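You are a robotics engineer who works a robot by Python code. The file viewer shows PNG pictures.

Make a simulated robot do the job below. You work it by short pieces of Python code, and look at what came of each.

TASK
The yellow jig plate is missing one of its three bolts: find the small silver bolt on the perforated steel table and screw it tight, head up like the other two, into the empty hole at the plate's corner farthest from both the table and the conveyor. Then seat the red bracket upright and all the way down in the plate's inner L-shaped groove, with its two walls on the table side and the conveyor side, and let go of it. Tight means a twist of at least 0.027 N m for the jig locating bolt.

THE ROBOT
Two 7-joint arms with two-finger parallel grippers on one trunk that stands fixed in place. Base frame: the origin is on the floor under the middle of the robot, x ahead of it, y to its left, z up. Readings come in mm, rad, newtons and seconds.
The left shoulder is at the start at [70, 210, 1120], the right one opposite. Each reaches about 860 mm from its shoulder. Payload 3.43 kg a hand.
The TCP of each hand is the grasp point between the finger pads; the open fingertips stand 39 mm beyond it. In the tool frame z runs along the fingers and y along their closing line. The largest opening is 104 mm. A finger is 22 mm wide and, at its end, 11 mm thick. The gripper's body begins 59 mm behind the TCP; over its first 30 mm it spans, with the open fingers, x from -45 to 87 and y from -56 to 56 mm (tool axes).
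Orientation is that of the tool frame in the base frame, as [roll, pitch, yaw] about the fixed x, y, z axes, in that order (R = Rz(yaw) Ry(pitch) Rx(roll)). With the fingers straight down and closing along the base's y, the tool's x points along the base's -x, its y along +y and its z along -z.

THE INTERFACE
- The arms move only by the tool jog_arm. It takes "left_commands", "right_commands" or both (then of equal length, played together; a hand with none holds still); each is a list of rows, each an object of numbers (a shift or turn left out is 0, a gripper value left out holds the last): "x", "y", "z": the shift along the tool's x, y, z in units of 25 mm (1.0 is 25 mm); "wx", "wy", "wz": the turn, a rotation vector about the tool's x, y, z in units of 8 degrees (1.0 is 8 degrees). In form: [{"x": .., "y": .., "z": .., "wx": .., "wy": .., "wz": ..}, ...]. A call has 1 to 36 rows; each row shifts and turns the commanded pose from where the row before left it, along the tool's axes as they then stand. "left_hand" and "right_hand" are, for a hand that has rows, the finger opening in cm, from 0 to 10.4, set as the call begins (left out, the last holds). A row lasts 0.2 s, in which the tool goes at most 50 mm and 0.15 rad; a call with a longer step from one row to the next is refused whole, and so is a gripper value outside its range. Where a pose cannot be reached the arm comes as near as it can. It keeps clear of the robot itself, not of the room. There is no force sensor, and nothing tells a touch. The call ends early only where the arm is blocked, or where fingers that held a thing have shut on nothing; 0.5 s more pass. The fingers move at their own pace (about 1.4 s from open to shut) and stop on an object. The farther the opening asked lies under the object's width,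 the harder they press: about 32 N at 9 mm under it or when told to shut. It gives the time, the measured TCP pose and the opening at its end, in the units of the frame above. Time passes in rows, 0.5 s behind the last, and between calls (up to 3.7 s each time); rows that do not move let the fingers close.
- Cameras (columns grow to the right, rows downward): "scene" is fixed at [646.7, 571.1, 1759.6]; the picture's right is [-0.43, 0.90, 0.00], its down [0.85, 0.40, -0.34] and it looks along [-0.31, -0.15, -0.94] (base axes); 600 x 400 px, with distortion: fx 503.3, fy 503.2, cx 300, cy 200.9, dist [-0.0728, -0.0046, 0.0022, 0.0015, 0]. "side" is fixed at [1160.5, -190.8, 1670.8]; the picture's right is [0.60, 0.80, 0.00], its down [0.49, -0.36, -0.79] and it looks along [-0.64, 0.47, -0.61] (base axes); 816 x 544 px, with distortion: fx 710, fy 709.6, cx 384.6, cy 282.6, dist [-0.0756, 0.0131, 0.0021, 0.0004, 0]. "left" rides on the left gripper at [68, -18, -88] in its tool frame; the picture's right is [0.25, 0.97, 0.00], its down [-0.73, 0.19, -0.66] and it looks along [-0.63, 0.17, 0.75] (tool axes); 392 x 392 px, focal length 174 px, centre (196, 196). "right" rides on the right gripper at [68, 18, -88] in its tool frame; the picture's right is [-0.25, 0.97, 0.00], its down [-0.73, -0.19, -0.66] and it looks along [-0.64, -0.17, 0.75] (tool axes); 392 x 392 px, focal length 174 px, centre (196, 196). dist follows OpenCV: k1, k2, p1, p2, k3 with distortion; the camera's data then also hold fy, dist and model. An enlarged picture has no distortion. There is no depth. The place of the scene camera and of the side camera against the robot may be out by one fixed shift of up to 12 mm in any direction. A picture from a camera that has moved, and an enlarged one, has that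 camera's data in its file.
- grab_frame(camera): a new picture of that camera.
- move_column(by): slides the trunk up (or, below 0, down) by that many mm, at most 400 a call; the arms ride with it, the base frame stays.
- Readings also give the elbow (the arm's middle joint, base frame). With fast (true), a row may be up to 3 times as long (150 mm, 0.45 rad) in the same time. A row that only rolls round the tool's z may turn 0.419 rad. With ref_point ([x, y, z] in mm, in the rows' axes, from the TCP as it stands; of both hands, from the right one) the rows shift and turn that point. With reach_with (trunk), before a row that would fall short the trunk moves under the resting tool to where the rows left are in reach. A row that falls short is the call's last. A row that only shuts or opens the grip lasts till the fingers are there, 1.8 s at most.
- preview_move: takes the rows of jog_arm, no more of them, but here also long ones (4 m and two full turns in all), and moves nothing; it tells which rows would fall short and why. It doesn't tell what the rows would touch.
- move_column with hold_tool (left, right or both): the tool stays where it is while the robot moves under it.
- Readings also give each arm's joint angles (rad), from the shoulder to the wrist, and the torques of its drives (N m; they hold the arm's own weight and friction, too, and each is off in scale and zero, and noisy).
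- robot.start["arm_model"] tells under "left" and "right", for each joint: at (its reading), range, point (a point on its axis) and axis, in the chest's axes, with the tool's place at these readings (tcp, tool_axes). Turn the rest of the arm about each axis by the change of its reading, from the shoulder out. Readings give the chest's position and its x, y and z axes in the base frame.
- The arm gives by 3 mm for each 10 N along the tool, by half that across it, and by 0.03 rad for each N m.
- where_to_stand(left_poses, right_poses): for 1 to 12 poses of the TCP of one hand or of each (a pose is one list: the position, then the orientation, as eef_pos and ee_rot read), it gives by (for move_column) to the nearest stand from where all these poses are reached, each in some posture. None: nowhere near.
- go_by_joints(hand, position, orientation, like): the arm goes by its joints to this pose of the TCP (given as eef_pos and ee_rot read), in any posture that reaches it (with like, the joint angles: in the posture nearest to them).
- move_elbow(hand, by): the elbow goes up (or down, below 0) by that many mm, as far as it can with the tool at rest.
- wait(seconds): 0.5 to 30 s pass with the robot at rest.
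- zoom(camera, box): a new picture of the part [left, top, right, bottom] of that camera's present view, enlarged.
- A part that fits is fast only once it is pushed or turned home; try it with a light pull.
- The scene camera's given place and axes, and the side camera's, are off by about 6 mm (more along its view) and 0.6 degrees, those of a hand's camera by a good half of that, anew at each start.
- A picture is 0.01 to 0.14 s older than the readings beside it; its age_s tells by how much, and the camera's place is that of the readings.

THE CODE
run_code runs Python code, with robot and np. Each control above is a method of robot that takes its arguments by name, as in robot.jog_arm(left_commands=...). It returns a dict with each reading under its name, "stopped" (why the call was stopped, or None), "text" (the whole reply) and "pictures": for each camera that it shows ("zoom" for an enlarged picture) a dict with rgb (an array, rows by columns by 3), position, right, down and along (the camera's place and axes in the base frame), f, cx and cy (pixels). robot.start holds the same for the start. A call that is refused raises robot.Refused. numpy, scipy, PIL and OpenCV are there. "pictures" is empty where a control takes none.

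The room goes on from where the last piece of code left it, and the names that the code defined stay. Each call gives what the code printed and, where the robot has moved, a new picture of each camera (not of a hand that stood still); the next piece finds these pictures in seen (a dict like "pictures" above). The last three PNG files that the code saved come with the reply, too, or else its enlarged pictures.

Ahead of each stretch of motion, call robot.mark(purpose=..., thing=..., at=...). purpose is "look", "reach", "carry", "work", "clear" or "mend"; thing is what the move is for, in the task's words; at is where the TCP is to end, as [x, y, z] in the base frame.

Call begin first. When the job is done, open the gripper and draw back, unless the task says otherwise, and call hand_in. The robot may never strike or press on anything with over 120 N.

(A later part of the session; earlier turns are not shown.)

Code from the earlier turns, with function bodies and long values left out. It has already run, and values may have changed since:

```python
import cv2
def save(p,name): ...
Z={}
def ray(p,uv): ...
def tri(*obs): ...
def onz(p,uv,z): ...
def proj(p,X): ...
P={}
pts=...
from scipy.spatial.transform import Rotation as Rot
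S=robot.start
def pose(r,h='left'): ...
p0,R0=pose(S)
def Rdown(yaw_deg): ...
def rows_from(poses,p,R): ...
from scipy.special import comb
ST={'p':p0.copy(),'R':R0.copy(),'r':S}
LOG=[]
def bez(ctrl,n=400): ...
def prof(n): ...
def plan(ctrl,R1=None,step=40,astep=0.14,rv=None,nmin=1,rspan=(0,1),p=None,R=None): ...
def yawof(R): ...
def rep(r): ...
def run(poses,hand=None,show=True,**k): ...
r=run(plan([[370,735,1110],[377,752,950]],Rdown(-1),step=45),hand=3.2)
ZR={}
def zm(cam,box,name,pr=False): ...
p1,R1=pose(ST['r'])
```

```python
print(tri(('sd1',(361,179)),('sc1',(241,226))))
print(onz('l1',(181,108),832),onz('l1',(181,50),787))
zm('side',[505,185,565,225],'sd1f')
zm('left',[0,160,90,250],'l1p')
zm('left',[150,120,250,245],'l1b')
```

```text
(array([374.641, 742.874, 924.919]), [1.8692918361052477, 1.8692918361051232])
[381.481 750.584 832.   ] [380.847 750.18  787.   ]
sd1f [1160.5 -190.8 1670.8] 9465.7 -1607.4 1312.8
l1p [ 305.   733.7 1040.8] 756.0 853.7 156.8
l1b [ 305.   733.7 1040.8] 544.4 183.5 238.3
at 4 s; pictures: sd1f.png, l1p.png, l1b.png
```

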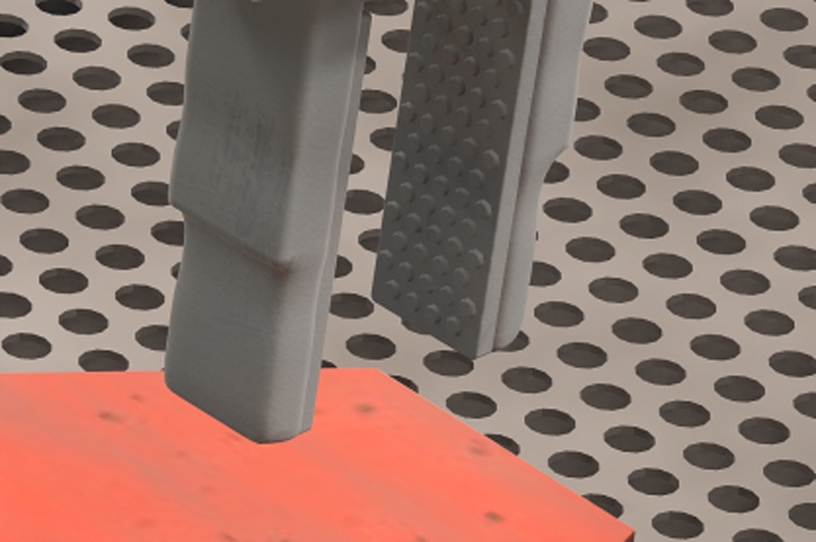

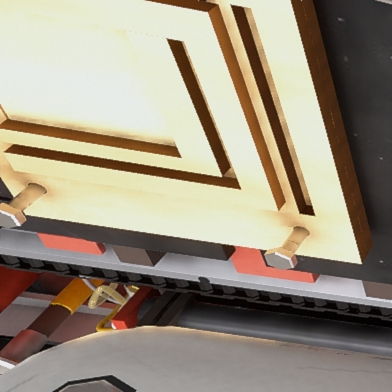

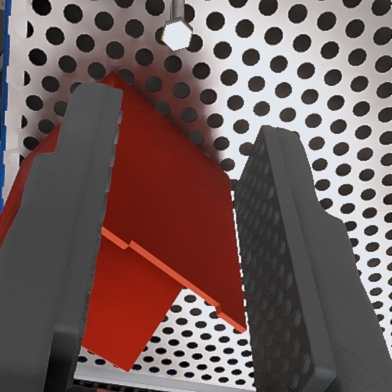

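```python
from scipy.optimize import least_squares
# stations: measured TCP pose
STN={0:(p0,R0),1:(p1,R1)}
IMG={}
for n in Z:
    cam='scene' if n.startswith('sc') else 'side' if n.startswith('sd') else 'left' if n.startswith('l') else 'right'
    IMG[n]=(cam,1 if n in('l1','sd1','sc1','sd1f','l1p','l1b') else 0)
OBS=[]
def ob(name,*a):
    for im,uv in a: OBS.append((name,im,np.array(uv,float)))
for k,v in pts.items(): ob(k,*v)
ob('hole',('sc_plate',(263,68)),('sd_plate',(163,230)),('l_plate',(111,87)),('r_plate',(315,174)))
ob('smallhole',('sc_plate',(415,134.5)),('sd_plate',(369,113.5)),('l_plate',(318.5,130.5)))
ob('c_hole',('sc_plate',(261,31)),('sd_plate',(103,213)),('l_plate',(97,42)),('r_plate',(297,109)))
ob('c_small',('sc_plate',(455,123)),('sd_plate',(378,69)),('l_plate',(372,110)))
ob('c_tc',('sc_plate',(345,374)),('sd_plate',(697,313)),('l_plate',(249,343)),('l1p',(361,264)))
ob('c_c',('sc_plate',(140,271)),('sd_plate',(414,484)),('l_plate',(23,298)))
ob('boltA',('sc_plate',(169,247)),('sd_plate',(406,394)),('l_plate',(50,299)))
ob('boltB',('sc_plate',(322.5,328)),('sd_plate',(624,273)),('l_plate',(228,336.5)),('l1p',(280,261)))
ob('out_corner',('l1p',(240,189)),('l_plate',(220,280)))
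ob('pocket_tc',('l1p',(181,157)),('l_plate',(198,254)))
ob('gr_end_out',('l1p',(183,41)),('l_plate',(269,174)))
ob('bolt0',('sc_bolt',(313,192)),('sd_bolt',(411,155)),('l_br',(299,109)),('l1',(181,108)))
ob('boltfoot0',('sd_bolt',(374,408)),('l_br',(246,63)),('l1',(181,50)))
ob('br_corner',('sc_b1',(308,52)),('sd_b1',(148,97)),('l_br',(272,256)))
ob('br_Bend_out',('sc_b1',(519,337)),('sd_b1',(638,75)),('l_br',(332,360)))
ob('br_cornerfoot',('sd_br',(276,359)),('l_br',(156,122)),('l1',(86,159)))
# finger pad corners: name F<sx><sy>
ob('F+-',('sd1f',(0,0))); OBS.pop()
ob('F-+',('sd_lf',(598,386)),('sd1f',(475,359)))
ob('F++',('sd_lf',(552,357)),('sd1f',(373,299)),('l1',(303,239)))
ob('F--',('sd_lf',(282,498)),('sd1f',(311,429)),('sc1',(241,226)))
ob('F+-',('l1',(100,187)))
ob('F-+',('sc_lf',(444,346)))
OPEN={0:104,1:31.6}
def camM(p): return np.array([p['right'],p['down'],p['along']],float).T
for n in ('l_plate','l1'):
    s=IMG[n][1];print(STN[s][1].T@camM(Z[n]))
def BA(verbose=True,sigpose=(0.8,0.0015)):
    names=sorted({o[0] for o in OBS if not o[0].startswith('F')})
    stn=sorted(STN);x0=[];idx={}
    def add(k,v): idx[k]=slice(len(x0),len(x0)+len(v));x0.extend(v)
    for c in('scene','side','left','right'): add(c,[0]*6)
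    add('shift',[0]*3);add('fw',[10.5,0.5])
    for s in stn: add(('st',s),[0]*6);add(('tip',s),[39.])
    for n in names:
        if n.startswith('T'): add(n,list(TINIT[n]))
        else: add(n,list(tri(*[(o[1],o[2]) for o in OBS if o[0]==n])[0]))
    x0=np.array(x0,float)
    def tool(x,s):
        e=x[idx[('st',s)]];return STN[s][0]+e[:3],Rot.from_rotvec(e[3:]/1000).as_matrix()@STN[s][1]
    def cam(x,im,T=None):
        c,s=IMG[im];p=Z[im];e=x[idx[c]];dR=Rot.from_rotvec(e[3:]/1000).as_matrix()
        if c=='left':
            t,R=T[s] if T else tool(x,s);return t+R@(CL+e[:3]),R@dR@ML
        return p['position']+e[:3]+(x[idx['shift']] if c!='right' else 0),dR@camM(p)
    ims=sorted({o[1] for o in OBS})
    def res(x,det=False):
        out=[];T={s:tool(x,s) for s in stn};C={im:cam(x,im,T) for im in ims};D=[]
        for n,im,uv in OBS:
            s=IMG[im][1];p=Z[im]
            if n.startswith('F'):
                w,g=x[idx['fw']];X=T[s][0]+T[s][1]@np.array([w*(1 if n[1]=='+' else -1),(OPEN[s]/2+g)*(1 if n[2]=='+' else -1),x[idx[('tip',s)]][0]])
            elif n.startswith('T'): X=T[s][0]+T[s][1]@x[idx[n]]
            else: X=x[idx[n]]
            v=C[im][1].T@(X-C[im][0]);e=np.array([p['cx'],p['cy']])+p['f']*v[:2]/v[2]-uv
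            sg=np.hypot(1.0,(0.4 if n.startswith('F') else 0.15)*p['f']/v[2]);out.extend(e/sg);D.append((n,im,e*v[2]/p['f'],np.linalg.norm(e/sg)))
        if det: return D
        for c,a,b in(('scene',5,7),('side',5,7),('left',2.2,4),('right',2.4,4.5)):
            out.extend(x[idx[c]][:3]/a);out.extend(x[idx[c]][3:]/b)
        out.extend(x[idx['shift']]/6);out.extend((x[idx['fw']]-[10.5,.5])/1)
        for s in stn:
            e=x[idx[('st',s)]];out.extend(e[:3]/sigpose[0]);out.extend(e[3:]/1000/sigpose[1]);out.append((x[idx[('tip',s)]][0]-TIPP.get(s,(39,10))[0])/TIPP.get(s,(39,10))[1])
            li=[im for im in Z if IMG.get(im)==('left',s)]
            if li:
                out.extend((T[s][0]+T[s][1]@CL-Z[li[0]]['position'])/sigpose[0]);out.extend(Rot.from_matrix(T[s][1]@ML@camM(Z[li[0]]).T).as_rotvec()/sigpose[1])
        return np.array(out)
    sol=least_squares(res,x0,loss='soft_l1',f_scale=2.5)
    x=sol.x;cov=np.linalg.pinv(sol.jac.T@sol.jac);sd=np.sqrt(np.diag(cov))
    B={k:x[i] for k,i in idx.items()};B['sd']={k:sd[i] for k,i in idx.items()}
    B['tool']={s:tool(x,s) for s in stn}
    def cc(im):
        t,M=cam(x,im);q=dict(Z[im]);q.update(position=t,right=M[:,0],down=M[:,1],along=M[:,2]);return q
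    B['cam']=cc
    print('cost',sol.cost,'n',len(OBS))
    for d in res(x,True):
        if d[3]>2.5: print('  big',d)
    return B
CL=np.array([68.,-18,-88]);ML=Rot.from_matrix([STN[IMG[n][1]][1].T@camM(Z[n]) for n in('l_plate','l1')]).mean().as_matrix()
TINIT={};TIPP={0:(39,1)}
B=BA()
for k in ['scene','side','left','right','shift','fw',('st',0),('st',1),('tip',0),('tip',1),'bolt0','boltfoot0','hole','boltA','boltB','br_corner','br_cornerfoot','out_corner']: print(k,B[k],B['sd'][k])
t,R=B['tool'][1];print('bolt in tool',R.T@(B['bolt0']-t))
```

```text
[[ 0.254 -0.73  -0.635]
 [ 0.967  0.192  0.167]
 [ 0.    -0.656  0.755]]
[[ 0.256 -0.728 -0.636]
 [ 0.967  0.192  0.17 ]
 [-0.002 -0.658  0.753]]
cost 26.191766101389273 n 86
scene [ 1.959  0.259 -5.357 -5.832  0.316  1.101] [3.566 3.437 3.633 2.912 3.347 2.522]
side [ 0.76  -1.032 -0.184  0.825  3.745  1.168] [3.65  3.444 3.741 2.641 3.045 2.323]
left [-0.358 -0.138  0.367 -2.551  1.622 -4.809] [0.561 0.403 1.182 1.97  2.766 2.154]
right [ 2.825  0.666  1.594  2.824 -4.832 -2.905] [2.093 2.081 2.257 3.554 4.248 4.136]
shift [ 4.017 -1.111 -8.439] [3.689 3.46  3.934]
fw [10.598  0.976] [0.223 0.187]
('st', 0) [-1.561 -0.291  0.5   -0.974  0.48  -0.139] [0.59  0.544 0.548 1.014 0.986 0.934]
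('st', 1) [ 0.376  0.176 -0.601  1.15  -0.47   0.458] [0.53  0.552 0.558 1.036 1.009 0.936]
('tip', 0) [39.093] [0.91]
('tip', 1) [26.937] [1.508]
bolt0 [379.204 750.506 837.576] [0.686 0.698 1.638]
boltfoot0 [379.138 750.4   793.429] [0.763 0.757 1.726]
hole [482.59  440.533 797.867] [0.995 0.863 1.448]
boltA [612.154 440.646 816.317] [1.085 1.002 1.609]
boltB [614.768 547.624 815.544] [0.97  0.948 1.588]
br_corner [418.72  727.733 901.463] [0.633 0.676 1.517]
br_cornerfoot [418.084 728.455 795.375] [0.768 0.759 1.671]
out_corner [584.958 532.714 803.331] [0.941 0.905 1.546]
bolt in tool [ -6.215   0.383 115.508]
at 4 s; pictures: none, as the robot has not moved
```

```python
t,R=B['tool'][1]
goal=np.array([B['bolt0'][0],B['bolt0'][1],854.0])
robot.mark(purpose='reach',thing='small silver bolt',at=goal.tolist())
g=ST['p']+goal-t
r=run(plan([[g[0],g[1],g[2]+70],[g[0],g[1],g[2]+40],g],Rdown(-1),step=22),hand=2.4)
def newst(opening=None):
    s=max(STN)+1;STN[s]=pose(ST['r']);OPEN[s]=ST['r']['left_opening'] if opening is None else opening;ST['s']=s;print('station',s);return s
def zs(cam,box,name):
    p=zm(cam,box,name);IMG[name]=(cam,ST['s']);return p
newst()
zs('left',[158,115,234,191],'l2')
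zs('side',[500,232,560,272],'sd2')
zs('side',[380,260,500,340],'sd2rod')
```

```text
t 5.7 stop None p [379.7 750.3 852.5] cmd [382.928 752.33  850.901] yaw -1.2/-1.0 zax [-0.003 -0.001] open 23.3
  q [-1.108, 2.103, -0.093, 0.728, -0.595, 1.0, 1.592] tq [14.0, 5.83, 1.21, -4.4, -0.06, -0.02, -0.06] chest [3.1, 3.4, 1118.4]
station 2
l2 [310.5 733.5 941.6] 895.3 196.0 417.8
sd2 [1160.5 -190.8 1670.8] 9548.6 -1554.5 685.2
sd2rod [1160.5 -190.8 1670.8] 4800.5 32.3 153.1
at 6 s; pictures: scene, left, side, l2.png, sd2.png, sd2rod.png
```

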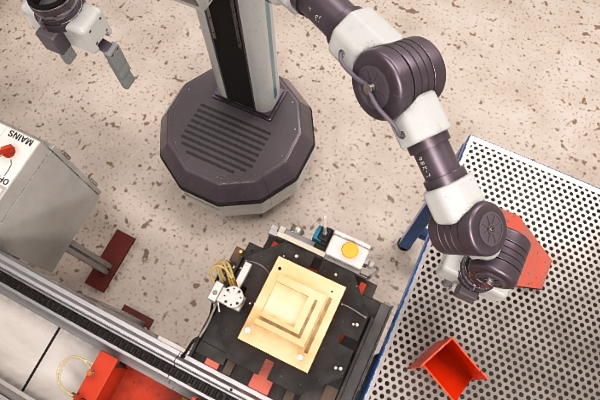

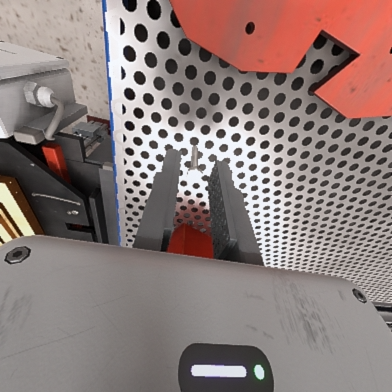

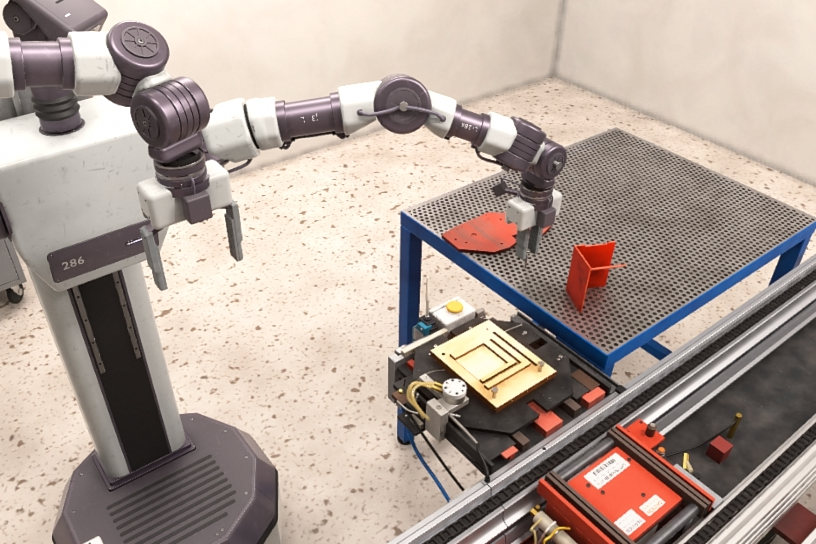

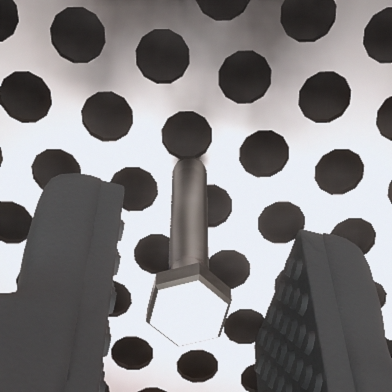

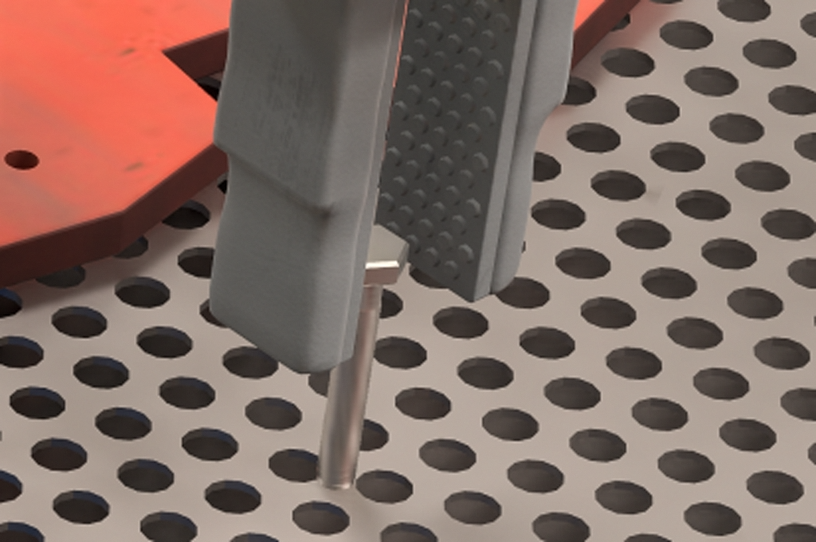

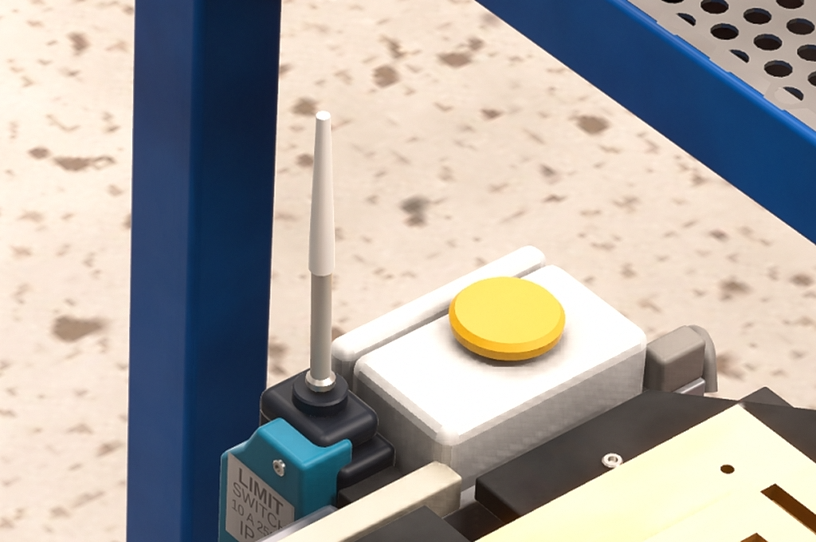

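```python
zs('side',[480,170,630,320],'sd2w')
zs('scene',[405,245,535,400],'sc2w')
zs('scene',[295,205,385,265],'sc2rod')
```

```text
sd2w [1160.5 -190.8 1670.8] 2535.6 -205.8 407.7
sc2w [ 646.7  571.1 1759.6] 1246.4 -128.9 -109.6
sc2rod [ 646.7  571.1 1759.6] 3316.1 36.0 -27.2
at 6 s; pictures: sd2w.png, sc2w.png, sc2rod.png
```

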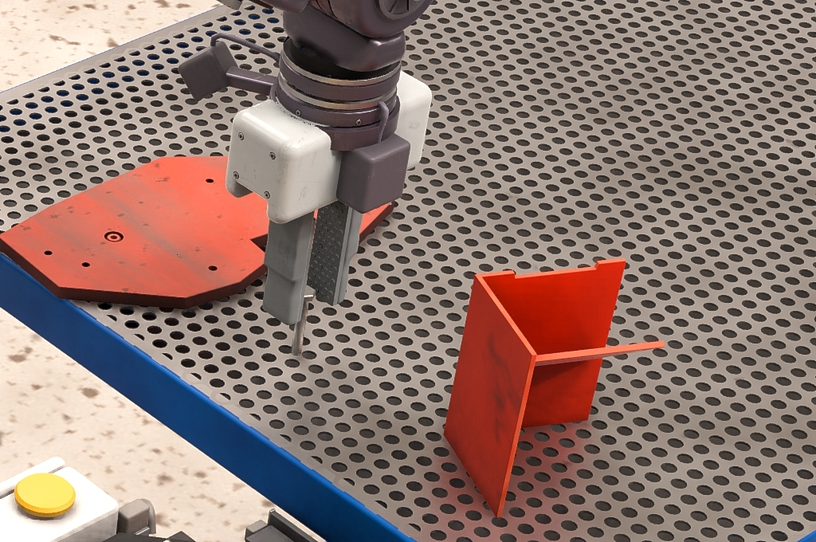

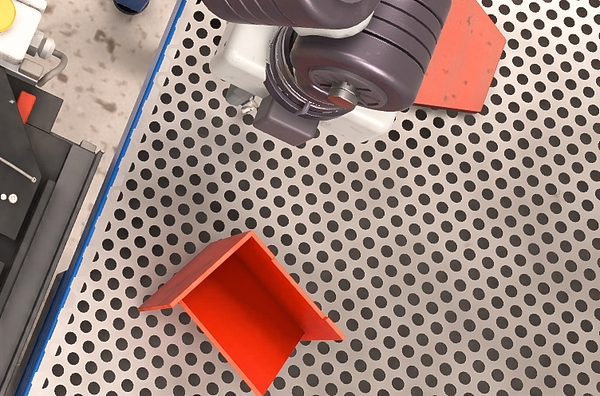

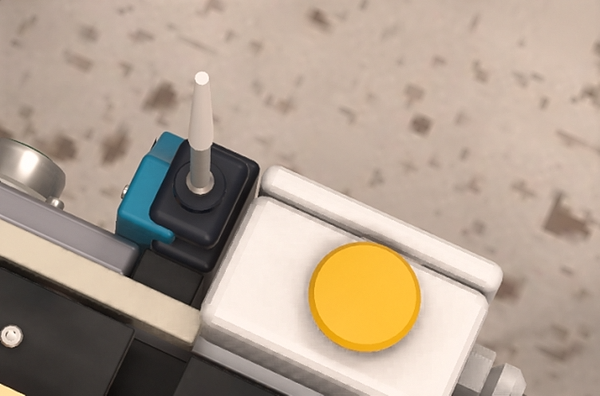

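```python
ob('bolt0',('l2',(189,312)))
ob('boltfoot0',('sd2',(337,481)),('l2',(190,166)))
ob('F-+',('sd2',(472,302)));ob('F--',('sd2',(352,357)));ob('F+-',('l2',(124,185)));ob('F++',('l2',(300,230)))
ob('rodtop',('sd2rod',(323,115)),('sc2rod',(202,77)))
ob('br2_corner',('sd2w',(475,274)),('sc2w',(250,231)))
B=BA()
for k in ['left','fw',('st',1),('st',2),('tip',1),('tip',2),'bolt0','boltfoot0','hole','boltA','boltB','br_corner','br2_corner','rodtop']: print(k,B[k],B['sd'][k])
t,R=B['tool'][2];print('bolt in tool',R.T@(B['bolt0']-t),R.T@(B['boltfoot0']-t))
C=B['cam']
# box lower corners at station 0
t0,Rr=B['tool'][0]
for a,b in [((463,140),(160,158)),((559,113),(268,200))]:
    X,e=tri((C('sd_lf'),a),(C('sc_lf'),b));print(Rr.T@(X-t0),e)
print(tri((C('sd_plate'),(216,384)),(C('sc_plate'),(128,150))))
```

```text
cost 31.348892264320394 n 97
left [-0.551 -0.099  0.557 -2.061  1.728 -4.699] [0.537 0.318 1.157 1.752 2.575 2.116]
fw [10.555  0.982] [0.199 0.153]
('st', 1) [ 0.368 -0.143 -0.699  0.988 -0.363  0.386] [0.421 0.416 0.475 1.014 0.985 0.934]
('st', 2) [-0.537  0.195  0.517  0.488 -0.035 -0.896] [0.459 0.441 0.499 1.053 1.049 1.105]
('tip', 1) [27.031] [1.467]
('tip', 2) [25.583] [1.545]
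bolt0 [379.339 749.973 837.621] [0.482 0.489 1.504]
boltfoot0 [379.144 750.045 793.1  ] [0.533 0.526 1.592]
hole [482.556 440.232 797.903] [0.886 0.778 1.359]
boltA [612.074 440.366 816.285] [0.979 0.927 1.504]
boltB [614.686 547.283 815.463] [0.84  0.857 1.465]
br_corner [418.746 727.322 901.333] [0.494 0.537 1.421]
br2_corner [484.065 759.29  902.364] [0.817 0.932 1.735]
rodtop [378.613 485.064 886.431] [0.712 0.589 1.242]
bolt in tool [-0.233 -0.517 15.395] [-0.17  -0.444 59.918]
[-45.132 -15.756 -67.715] [0.06950815312417147, 0.06950815312395117]
[-43.954  14.908 -66.342] [0.2569716216560616, 0.2569716216560529]
(array([570.098, 389.107, 818.14 ]), [0.16468116705911814, 0.16468116705905503])
at 6 s; pictures: none, as the robot has not moved
```

```python
robot.mark(purpose='reach',thing='small silver bolt',at=[379.3,750,853])
r=run([(ST['p']+np.array([0.2,-0.4,0]),ST['R'])],hand=0.0)
newst()
zs('left',[158,115,234,191],'l3')
zs('side',[500,232,560,272],'sd3')
```

```text
t 6.4 stop None p [379.8 750.3 852.6] cmd [383.128 751.93  850.901] yaw -1.2/-1.0 zax [-0.005 -0.002] open 12.2
  q [-1.114, 2.105, -0.091, 0.723, -0.593, 1.005, 1.593] tq [12.56, 5.79, 1.12, -4.57, 0.06, 0.21, -0.05] chest [3.0, 3.2, 1118.4]
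station 3
l3 [310.7 733.6 941.7] 895.3 196.0 417.8
sd3 [1160.5 -190.8 1670.8] 9548.6 -1554.5 685.2
at 6 s; pictures: scene, left, side, l3.png, sd3.png
```

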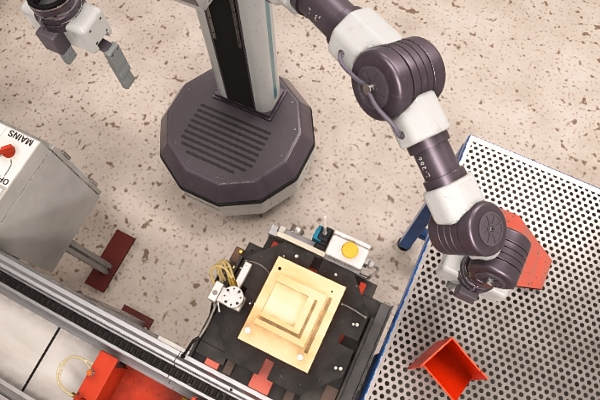

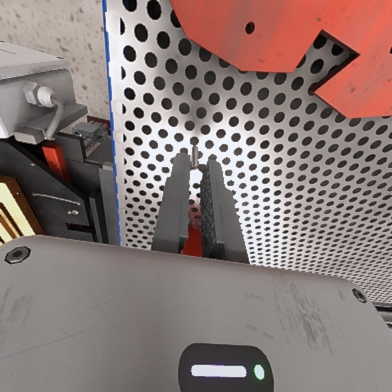

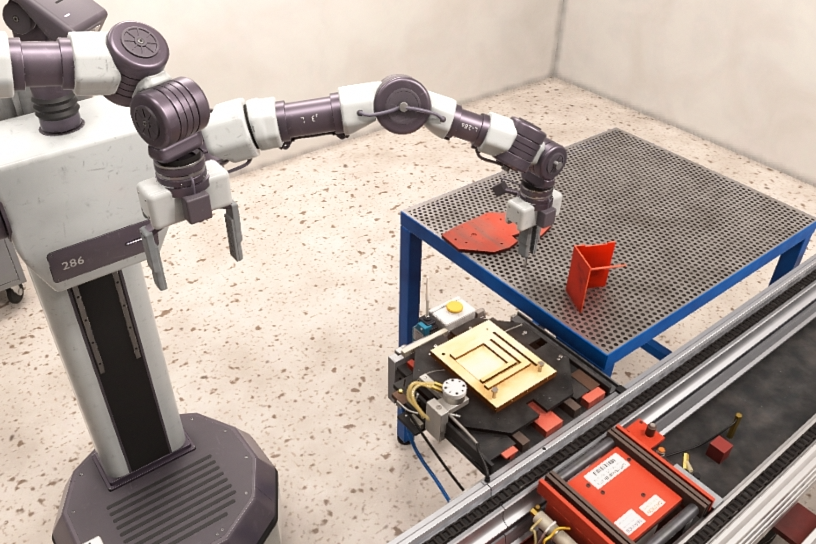

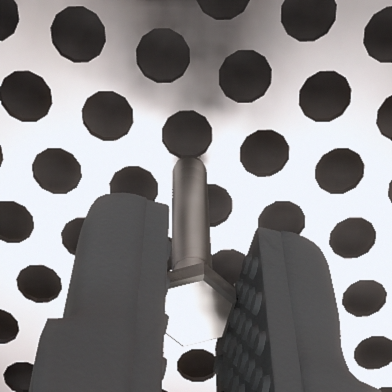

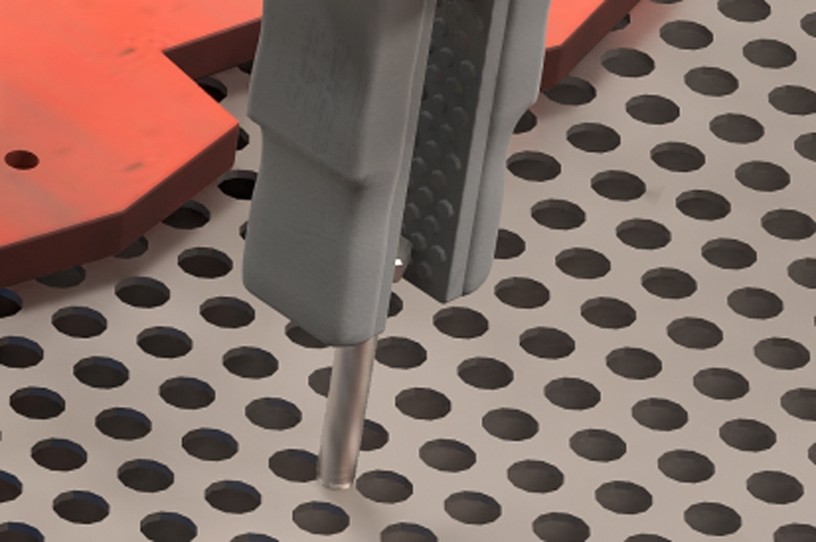

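```python
hole=B['hole'].copy()
goal=np.array([hole[0],hole[1],866.])
g=goal+np.array([3,1,-1.3])
p=ST['p']
ps=[(p.copy(),ST['R'])]+plan([p+[0,0,130],g+[0,0,120],g],Rdown(30),step=38,rspan=(0.1,0.9))
ps.insert(1,(p+[0,0,3],ST['R']))
print(robot.preview_move(left_commands=rows_from(ps,ST['p'],ST['R']))['text'],len(ps))
robot.mark(purpose='carry',thing='small silver bolt',at=goal.tolist())
r=run(ps)
print([l for l in r['text'].split('\n') if 'allow' in l])
newst()
zs('left',[158,110,234,186],'l4')
uv=proj(dict(Z['sd2'],f=710,cx=384.6,cy=282.6),P['hole']);print(uv)
zs('side',[uv[0]-30,uv[1]-30,uv[0]+30,uv[1]+10],'sd4')
zs('right',[352,75,392,115],'r4')
```

```text
every row is in reach 15
t 10.5 stop None p [481.9 439.6 866.6] cmd [485.556 441.232 864.7  ] yaw 30.2/30.0 zax [-0.007  0.001] open 12.2
  q [-0.88, 2.297, 0.4, 1.67, -0.923, 0.377, 2.782] tq [17.57, 4.73, 4.54, -2.12, 0.03, 0.04, -0.04] chest [2.8, 2.1, 1118.3]
["left joints allow a turn about the tool's z of: [5.934, -0.349]"]
station 4
l4 [433.7 388.5 955.3] 895.3 196.0 443.6
[442.569 353.882]
sd4 [1160.5 -190.8 1670.8] 9590.6 -381.7 -559.8
r4 [ 302.5   91.1 1202.5] 1701.1 -1528.8 1185.8
at 10 s; pictures: scene, left, side, l4.png, sd4.png, r4.png
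```

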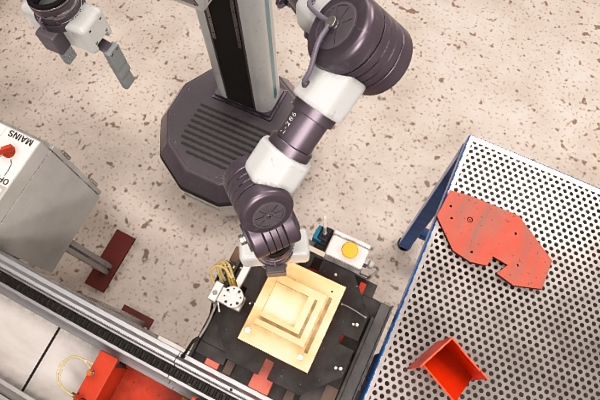

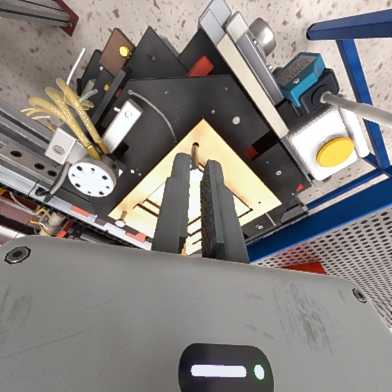

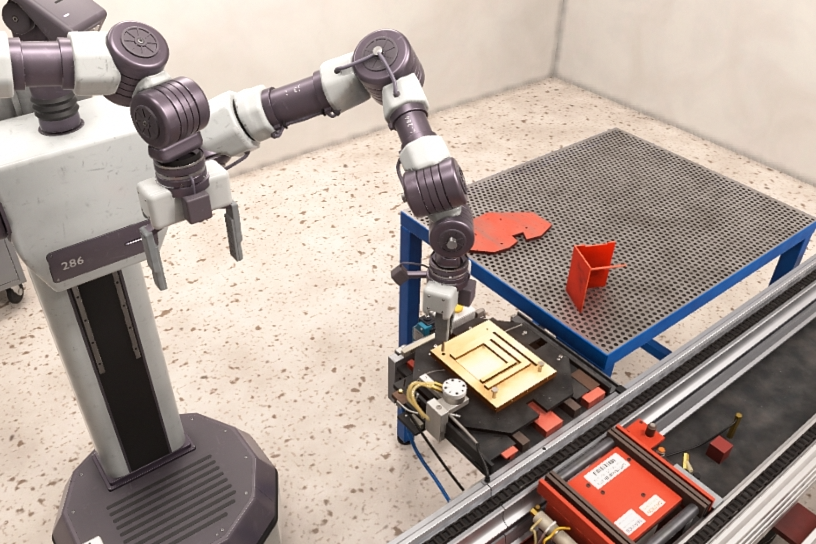

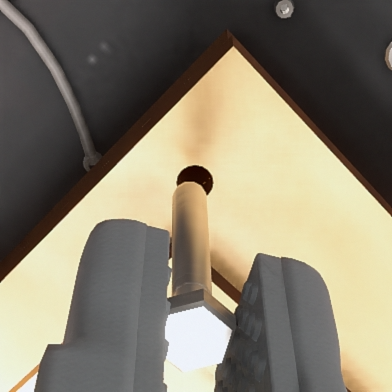

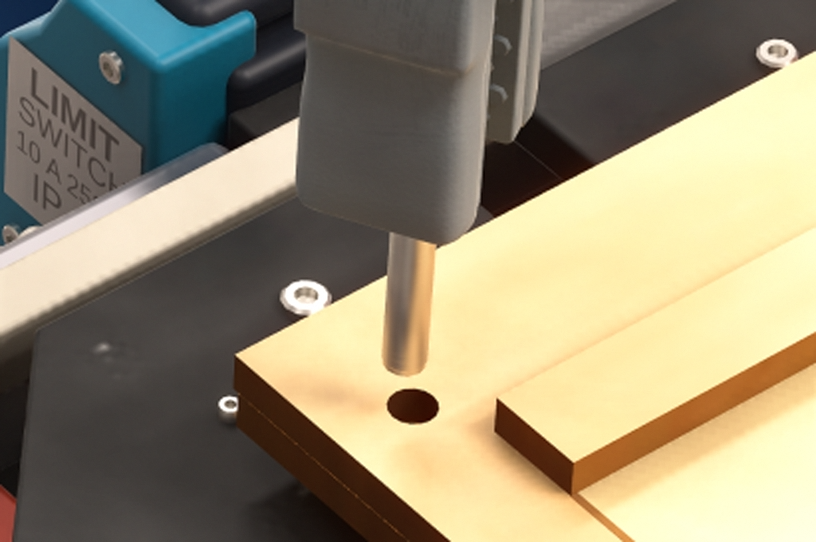

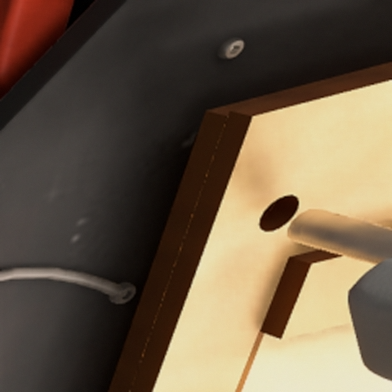

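```python
zs('left',[181,132,211,162],'l4z')
ob('hole',('sd4',(413,406)),('l4',(195,181.5)))
ob('c_hole',('sd4',(234,354)),('l4',(233,45)))
ob('tip4',('sd4',(405,362)),('l4',(189.5,195.5)))
ob('F+-',('l4',(170,230)));ob('F++',('l4',(257,253)))
B=BA();C=B['cam']
for k in [('st',4),('tip',4),'hole','tip4']: print(k,B[k],B['sd'][k])
t,R=B['tool'][4];print('tip in tool',R.T@(B['tip4']-t),'hole',R.T@(B['hole']-t),R[:,2])
h=tri((C('sd4'),(413,406)),(C('l4'),(195,181.5)),(C('r4'),(279,213)))
tp=tri((C('sd4'),(405,362)),(C('l4'),(189.5,195.5)),(C('r4'),(303,226)))
print(h,tp,h[0]-tp[0])
```

```text
l4z [433.7 388.5 955.3] 2268.1 196.0 836.3
cost 42.788702470612165 n 105
('st', 4) [ 0.335 -0.834  0.184 -1.024 -0.667 -1.937] [0.495 0.452 0.545 1.109 1.091 1.292]
('tip', 4) [23.731] [1.623]
hole [482.975 440.422 798.008] [0.584 0.607 1.275]
tip4 [482.727 438.743 806.591] [0.588 0.62  1.283]
tip in tool [-0.711 -0.47  60.188] hole [-1.81   0.83  68.771] [-0.006  0.    -1.   ]
(array([482.964, 440.468, 798.067]), [0.058656742488505734, 0.08693960167958113, 0.11804524597133609]) (array([482.884, 438.671, 806.898]), [0.10642882120631572, 0.2441949436978268, 0.2630500679081943]) [ 0.08   1.797 -8.831]
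at 10 s; pictures: l4z.png
```

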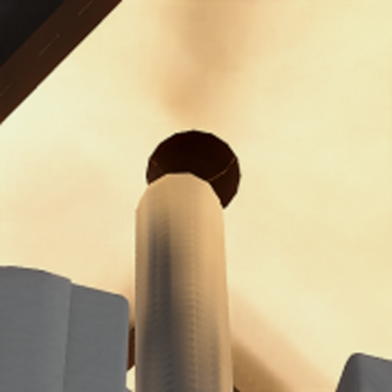

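```python
hole=B['hole'].copy()
robot.mark(purpose='carry',thing='small silver bolt',at=[482.4,440.5,860])
p=ST['p'];d=np.array([0.15,1.75,0])
r=run(plan([p+d+[0,0,-3],p+d+[0,0,-7]],step=4))
newst()
zs('left',[181,132,211,162],'l5')
SB=[413,324,473,364]
zs('side',SB,'sd5')
zs('right',[367,85,392,110],'r5')
```

```text
t 11.2 stop None p [483.2 440.9 860.1] cmd [485.706 442.982 857.7  ] yaw 30.2/30.0 zax [-0.007  0.001] open 12.2
  q [-0.894, 2.293, 0.398, 1.665, -0.913, 0.37, 2.779] tq [16.48, 4.77, 4.49, -2.56, 0.06, -0.08, -0.11] chest [2.9, 2.2, 1118.3]
station 5
l5 [432.4 391.1 948.8] 2268.1 196.0 836.3
sd5 [1160.5 -190.8 1670.8] 9590.6 -381.7 -559.8
r5 [ 302.5   91.2 1202.4] 2721.8 -2681.3 1740.5
at 11 s; pictures: scene, left, side, l5.png, sd5.png, r5.png
```

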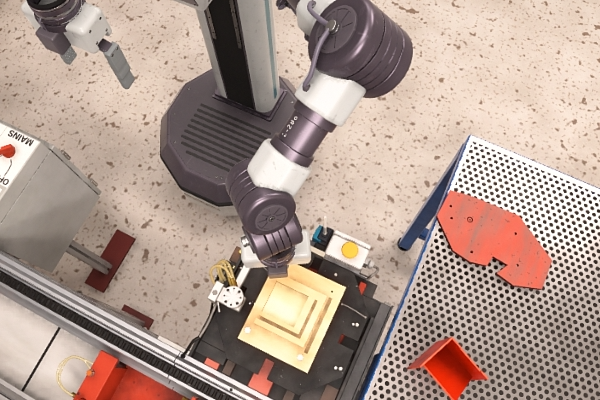

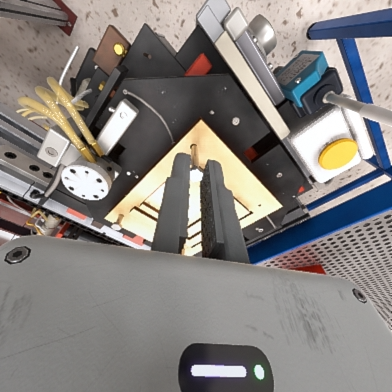

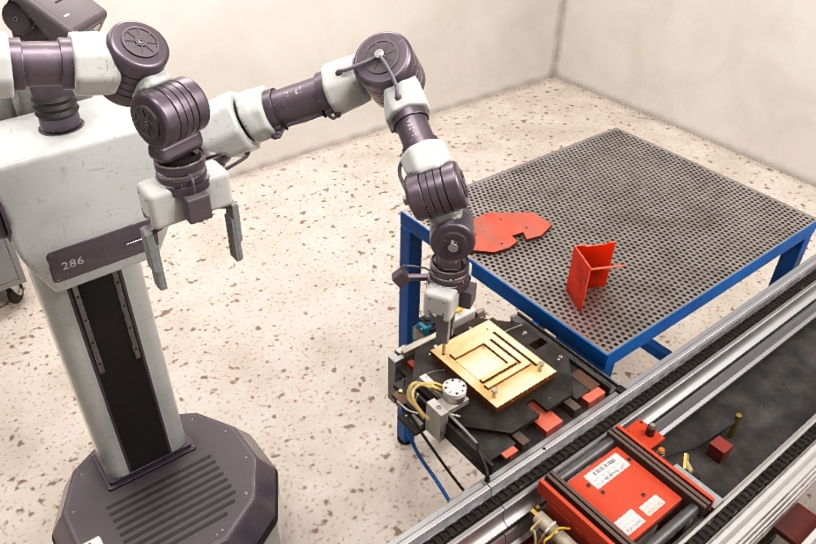

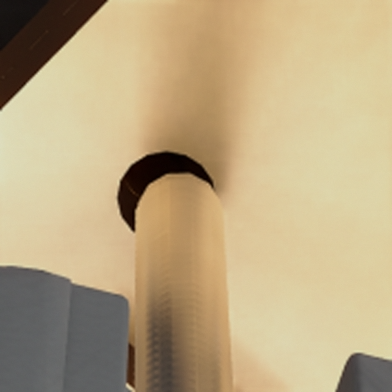

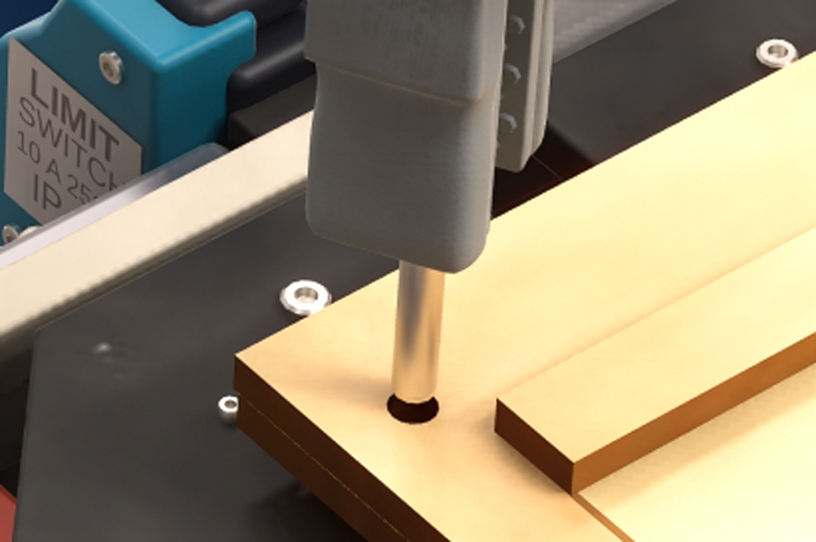

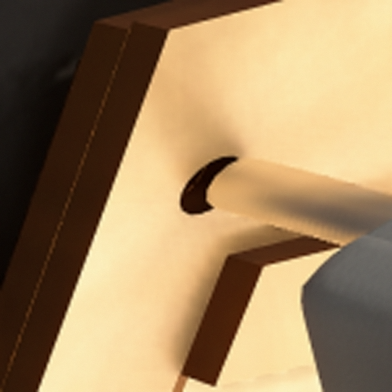

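```python
ob('hole',('l5',(166.5,197)))
ob('tip5',('sd5',(414.5,390)),('l5',(179,211)))
B=BA();C=B['cam']
h=tri((C('sd5'),(413,406)),(C('l5'),(166.5,197)),(C('r5'),(212,185)))
tp=tri((C('sd5'),(414.5,390)),(C('l5'),(179,211)),(C('r5'),(231,182)))
print(h,tp,h[0]-tp[0],B['hole']-B['tip5'],B['tool'][5][0])
```

```text
cost 47.643911394707814 n 108
(array([483.266, 440.366, 798.166]), [0.0534157464444145, 0.07365223448128097, 0.11229815041523694]) (array([482.666, 441.005, 800.172]), [0.017175141017130174, 0.051692954227797974, 0.06403196965730876]) [ 0.6   -0.639 -2.006] [ 0.56  -0.629 -2.101] [482.055 440.932 860.228]
at 11 s; pictures: none, as the robot has not moved
```

```python
robot.mark(purpose='carry',thing='small silver bolt',at=[482.6,440.4,853.5])
p=ST['p'];d=np.array([0.55,-0.55,0])
r=run([(p+d+[0,0,z],ST['R']) for z in(-0.7,-2,-4,-6.5)])
newst()
zs('left',[176,130,216,170],'l6')
zs('side',SB,'sd6')
```

```text
t 12.3 stop None p [483.2 440.1 853. ] cmd [486.256 442.432 851.2  ] yaw 30.2/30.0 zax [-0.007  0.001] open 12.2
  q [-0.913, 2.293, 0.401, 1.662, -0.901, 0.36, 2.782] tq [17.49, 4.98, 4.64, -2.08, 0.07, -0.04, 0.01] chest [2.9, 2.2, 1118.3]
station 6
l6 [433.2 390.  940.5] 1701.1 196.0 646.8
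sd6 [1160.5 -190.8 1670.8] 9590.6 -381.7 -559.8
at 12 s; pictures: scene, left, side, l6.png, sd6.png
```

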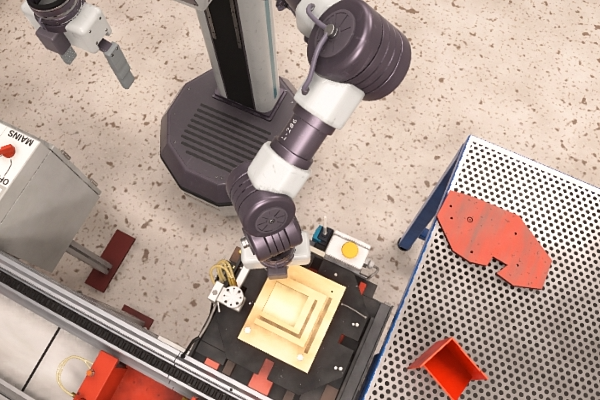

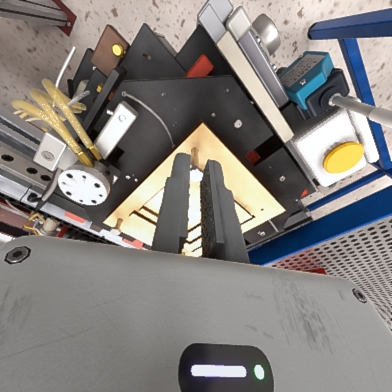

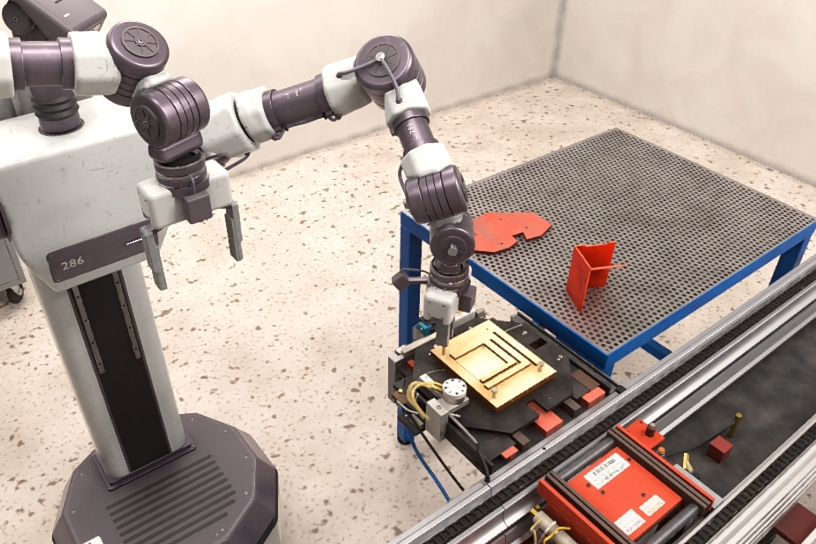

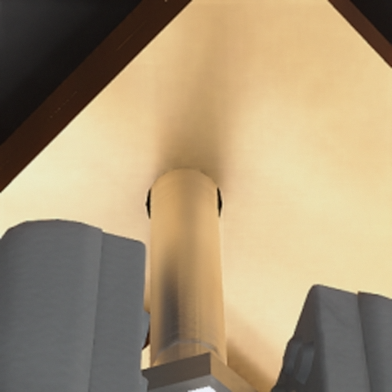

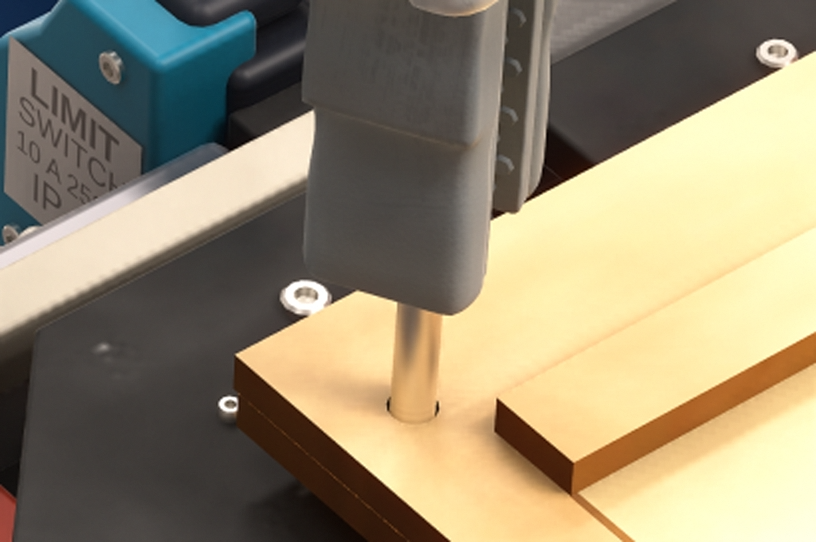

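```python
def gray(p): return cv2.cvtColor(np.asarray(p['rgb']).astype('uint8'),cv2.COLOR_RGB2GRAY).astype('float32')
def match(a,box,b):
    A=gray(Z[a] if isinstance(a,str) else a);Bb=gray(Z[b] if isinstance(b,str) else b)
    T=A[box[1]:box[3],box[0]:box[2]];m=cv2.matchTemplate(Bb,T,cv2.TM_CCOEFF_NORMED)
    y,x=np.unravel_index(m.argmax(),m.shape)
    def sub(a,b,c): return 0.5*(a-c)/(a-2*b+c)
    dx=sub(*m[y,x-1:x+2]) if 0<x<m.shape[1]-1 else 0;dy=sub(*m[y-1:y+2,x]) if 0<y<m.shape[0]-1 else 0
    return np.array([x+dx-box[0],y+dy-box[1]]),float(m.max())
ppm=(proj(C('sd5'),hole+[0,0,29])-proj(C('sd5'),hole+[0,0,30]));print(ppm)
robot.mark(purpose='carry',thing='small silver bolt',at=[482.6,440.4,838])
z6=ST['p'][2]
for i in range(4):
    p=ST['p']
    r=run([(p+[0,0,-2.5],ST['R']),(p+[0,0,-5],ST['R'])])
    q=robot.zoom(camera='side',box=SB)['pictures']['zoom']
    d,sc=match('sd6',(315,60,485,230),q)
    went=d[1]/ppm[1];lag=z6-ST['p'][2]-went
    ql=robot.zoom(camera='left',box=[176,130,216,170])['pictures']['zoom']
    d2,sc2=match('l6',(150,340,250,385),ql)
    print(d,sc,'went',went,'lag',lag,'slip',d2,sc2)
    if lag>1.2 or sc<0.7 or np.abs(d2).max()>8 or sc2<0.6: break
newst()
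zs('left',[166,125,226,185],'l7')
zs('side',SB,'sd7')
```

```text
[-0.38   5.747]
t 13.0 stop None p [484.1 441.7 847.7] cmd [486.256 442.432 846.2  ] yaw 30.2/30.0 zax [-0.007  0.001] open 12.2
  q [-0.929, 2.293, 0.401, 1.656, -0.89, 0.354, 2.78] tq [17.41, 4.58, 4.75, -2.3, 0.1, -0.09, -0.07] chest [2.9, 2.1, 1118.3]
[ 2.21  33.283] 0.996141254901886 went 5.791611997858313 lag -0.7916119978583129 slip [ 0.71  -0.012] 0.9082529544830322
t 13.7 stop None p [483.3 442.3 841.9] cmd [486.256 442.432 841.2  ] yaw 30.2/30.0 zax [-0.007  0.001] open 12.2
  q [-0.941, 2.29, 0.403, 1.653, -0.883, 0.347, 2.78] tq [17.19, 4.52, 4.62, -2.36, 0.03, -0.04, -0.07] chest [2.8, 2.0, 1118.3]
[-0.991 55.932] 0.9933414459228516 went 9.732900619176075 lag 0.26709938082392526 slip [ 6.977 -1.827] 0.8398464918136597
t 14.6 stop None p [483.3 441.9 837.8] cmd [486.256 442.432 836.2  ] yaw 30.2/30.0 zax [-0.007  0.002] open 12.2
  q [-0.953, 2.292, 0.403, 1.653, -0.876, 0.34, 2.782] tq [16.64, 4.14, 4.45, -2.32, -0.18, -0.49, 0.0] chest [3.0, 1.6, 1118.3]
[-5.691 88.443] 0.9907845258712769 went 15.390323462521033 lag -0.39032346252103345 slip [ 2.841 -3.068] 0.8308142423629761
t 15.3 stop None p [483.3 441.7 837.8] cmd [486.256 442.432 831.2  ] yaw 30.2/30.0 zax [-0.004  0.003] open 12.2
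  q [-0.96, 2.292, 0.405, 1.648, -0.871, 0.339, 2.782] tq [12.61, 4.05, 3.14, -1.87, 0.34, -0.34, -0.04] chest [2.5, 1.2, 1118.9]
[-6.571 88.898] 0.9907129406929016 went 15.469452989181377 lag 4.530547010818623 slip [ 3.667 -3.272] 0.8274863958358765
station 7
l7 [432.7 391.2 926.2] 1134.1 196.0 463.9
sd7 [1160.5 -190.8 1670.8] 9590.6 -381.7 -559.8
at 15 s; pictures: scene, left, side, l7.png, sd7.png
```

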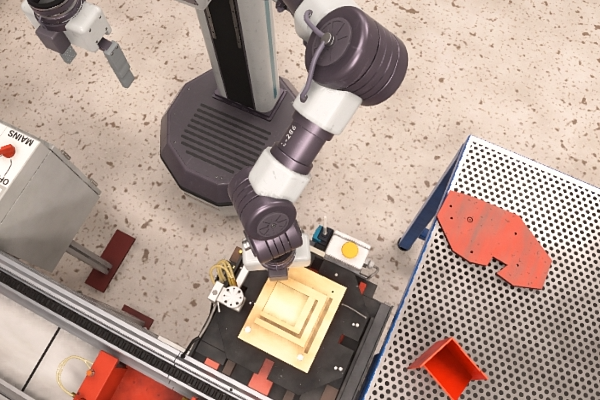

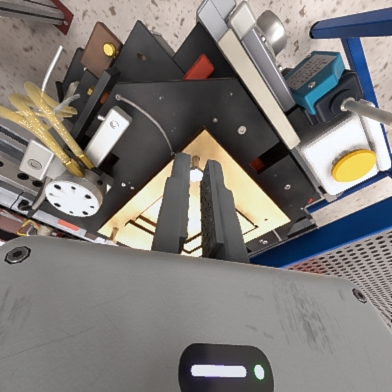

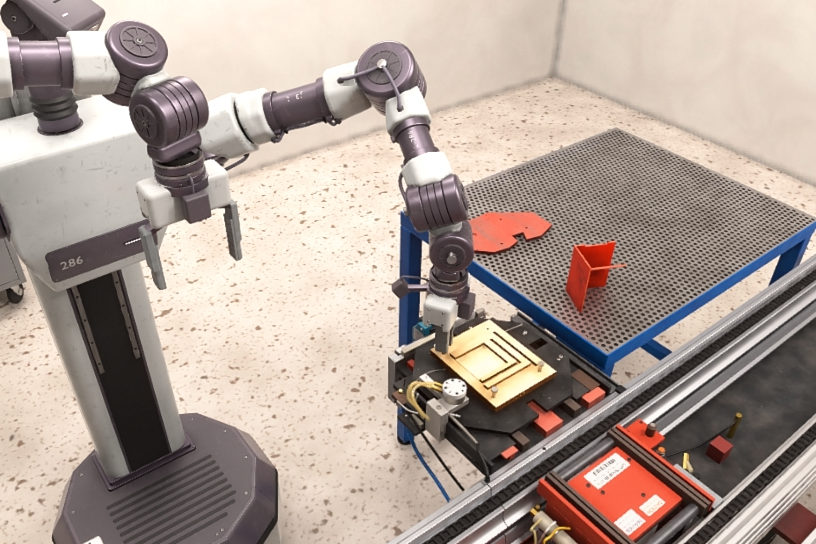

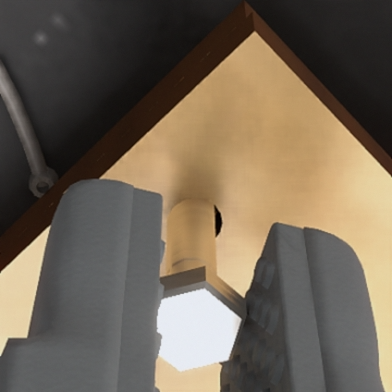

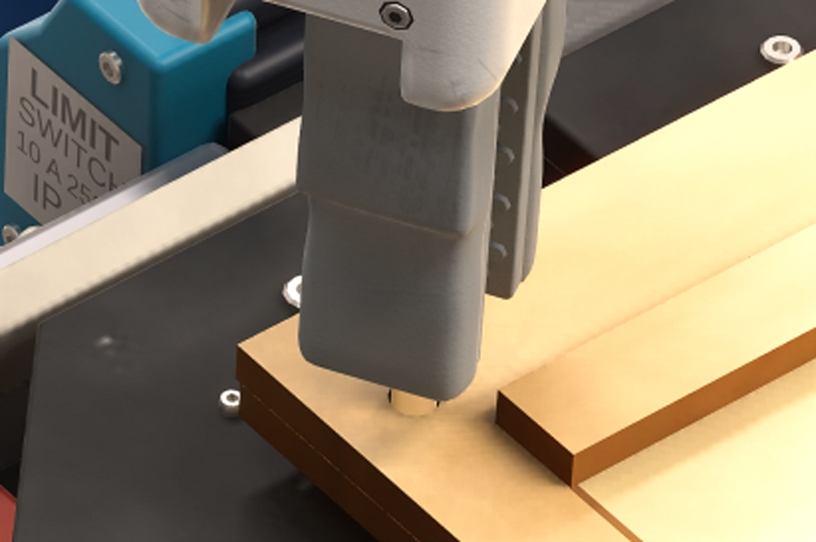

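```python
zs('side',[420,305,570,420],'sd7p')
zs('scene',[225,245,360,380],'sc7p')
zs('right',[367,85,392,110],'r7')
for n,(u,v) in dict(c_hole=(105,222),c_tc=(695,315),c_c=(414,486),boltA=(406,400),boltB=(624,280),smallhole=(369,113),screw=(712,247),cyl=(216,390),notch=(590,445)).items():
    print(n,match('sd_plate',(u-18,v-18,u+18,v+18),'sd7p'))
for n,(u,v) in dict(c_small=(455,123),c_tc=(345,370),c_c=(142,271),boltA=(169,247),boltB=(322,328),screw=(484,232),screw2=(434,360),cyl=(128,150),btn=(467,22)).items():
    d,s=match('sc_plate',(u-16,v-16,u+16,v+16),'sc7p');a=onz(C('sc_plate'),(u,v),798);print(n,d,s,a,onz(C('sc_plate'),np.array([u,v])+d,798)-a)
```

```text
sd7p [1160.5 -190.8 1670.8] 3320.9 -111.5 -104.8
sc7p [ 646.7  571.1 1759.6] 1457.4 322.3 -127.9
r7 [ 300.1   90.4 1202.8] 2721.8 -2681.3 1740.5
c_hole (array([ 0.851, -2.903]), 0.9562866687774658)
c_tc (array([-0.294,  0.566]), 0.9818333387374878)
c_c (array([-3.205, -1.822]), 0.9943544268608093)
boltA (array([-1.399, -1.316]), 0.9503797888755798)
boltB (array([-0.197, -0.113]), 0.9750242829322815)
smallhole (array([ 2.235, -1.291]), 0.9736043214797974)
screw (array([0.717, 0.261]), 0.9553437232971191)
cyl (array([0.019, 0.116]), 0.9175686240196228)
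notch (array([-0.997, -0.416]), 0.9768739342689514)
c_small [1.876 1.053] 0.9958386421203613 [462.295 569.566 798.   ] [0.105 1.378 0.   ]
c_tc [-0.492 -0.207] 0.9849663972854614 [630.825 569.715 798.   ] [ 0.021 -0.325  0.   ]
c_c [ 0.658 -2.061] 0.9910959005355835 [632.439 429.153 798.   ] [-1.29  -0.215  0.   ]
boltA [ 0.334 -0.933] 0.9359560608863831 [612.07  437.709 798.   ] [-0.601 -0.075  0.   ]
boltB [ 0.085 -0.195] 0.9302698373794556 [614.623 546.299 798.   ] [-0.127 -0.002  0.   ]
screw [0.775 0.741] 0.968031108379364 [517.86  614.052 798.   ] [0.21  0.626 0.   ]
screw2 [-0.016  0.479] 0.9656303524971008 [601.928 616.769 798.   ] [0.261 0.105 0.   ]
cyl [ 0.042 -0.146] 0.9938426613807678 [569.246 385.386 798.   ] [-0.095 -0.02   0.   ]
btn [-0.022 -0.041] 0.9729941487312317 [397.076 549.65  798.   ] [-0.019 -0.024  0.   ]
at 15 s; pictures: sd7p.png, sc7p.png, r7.png
```

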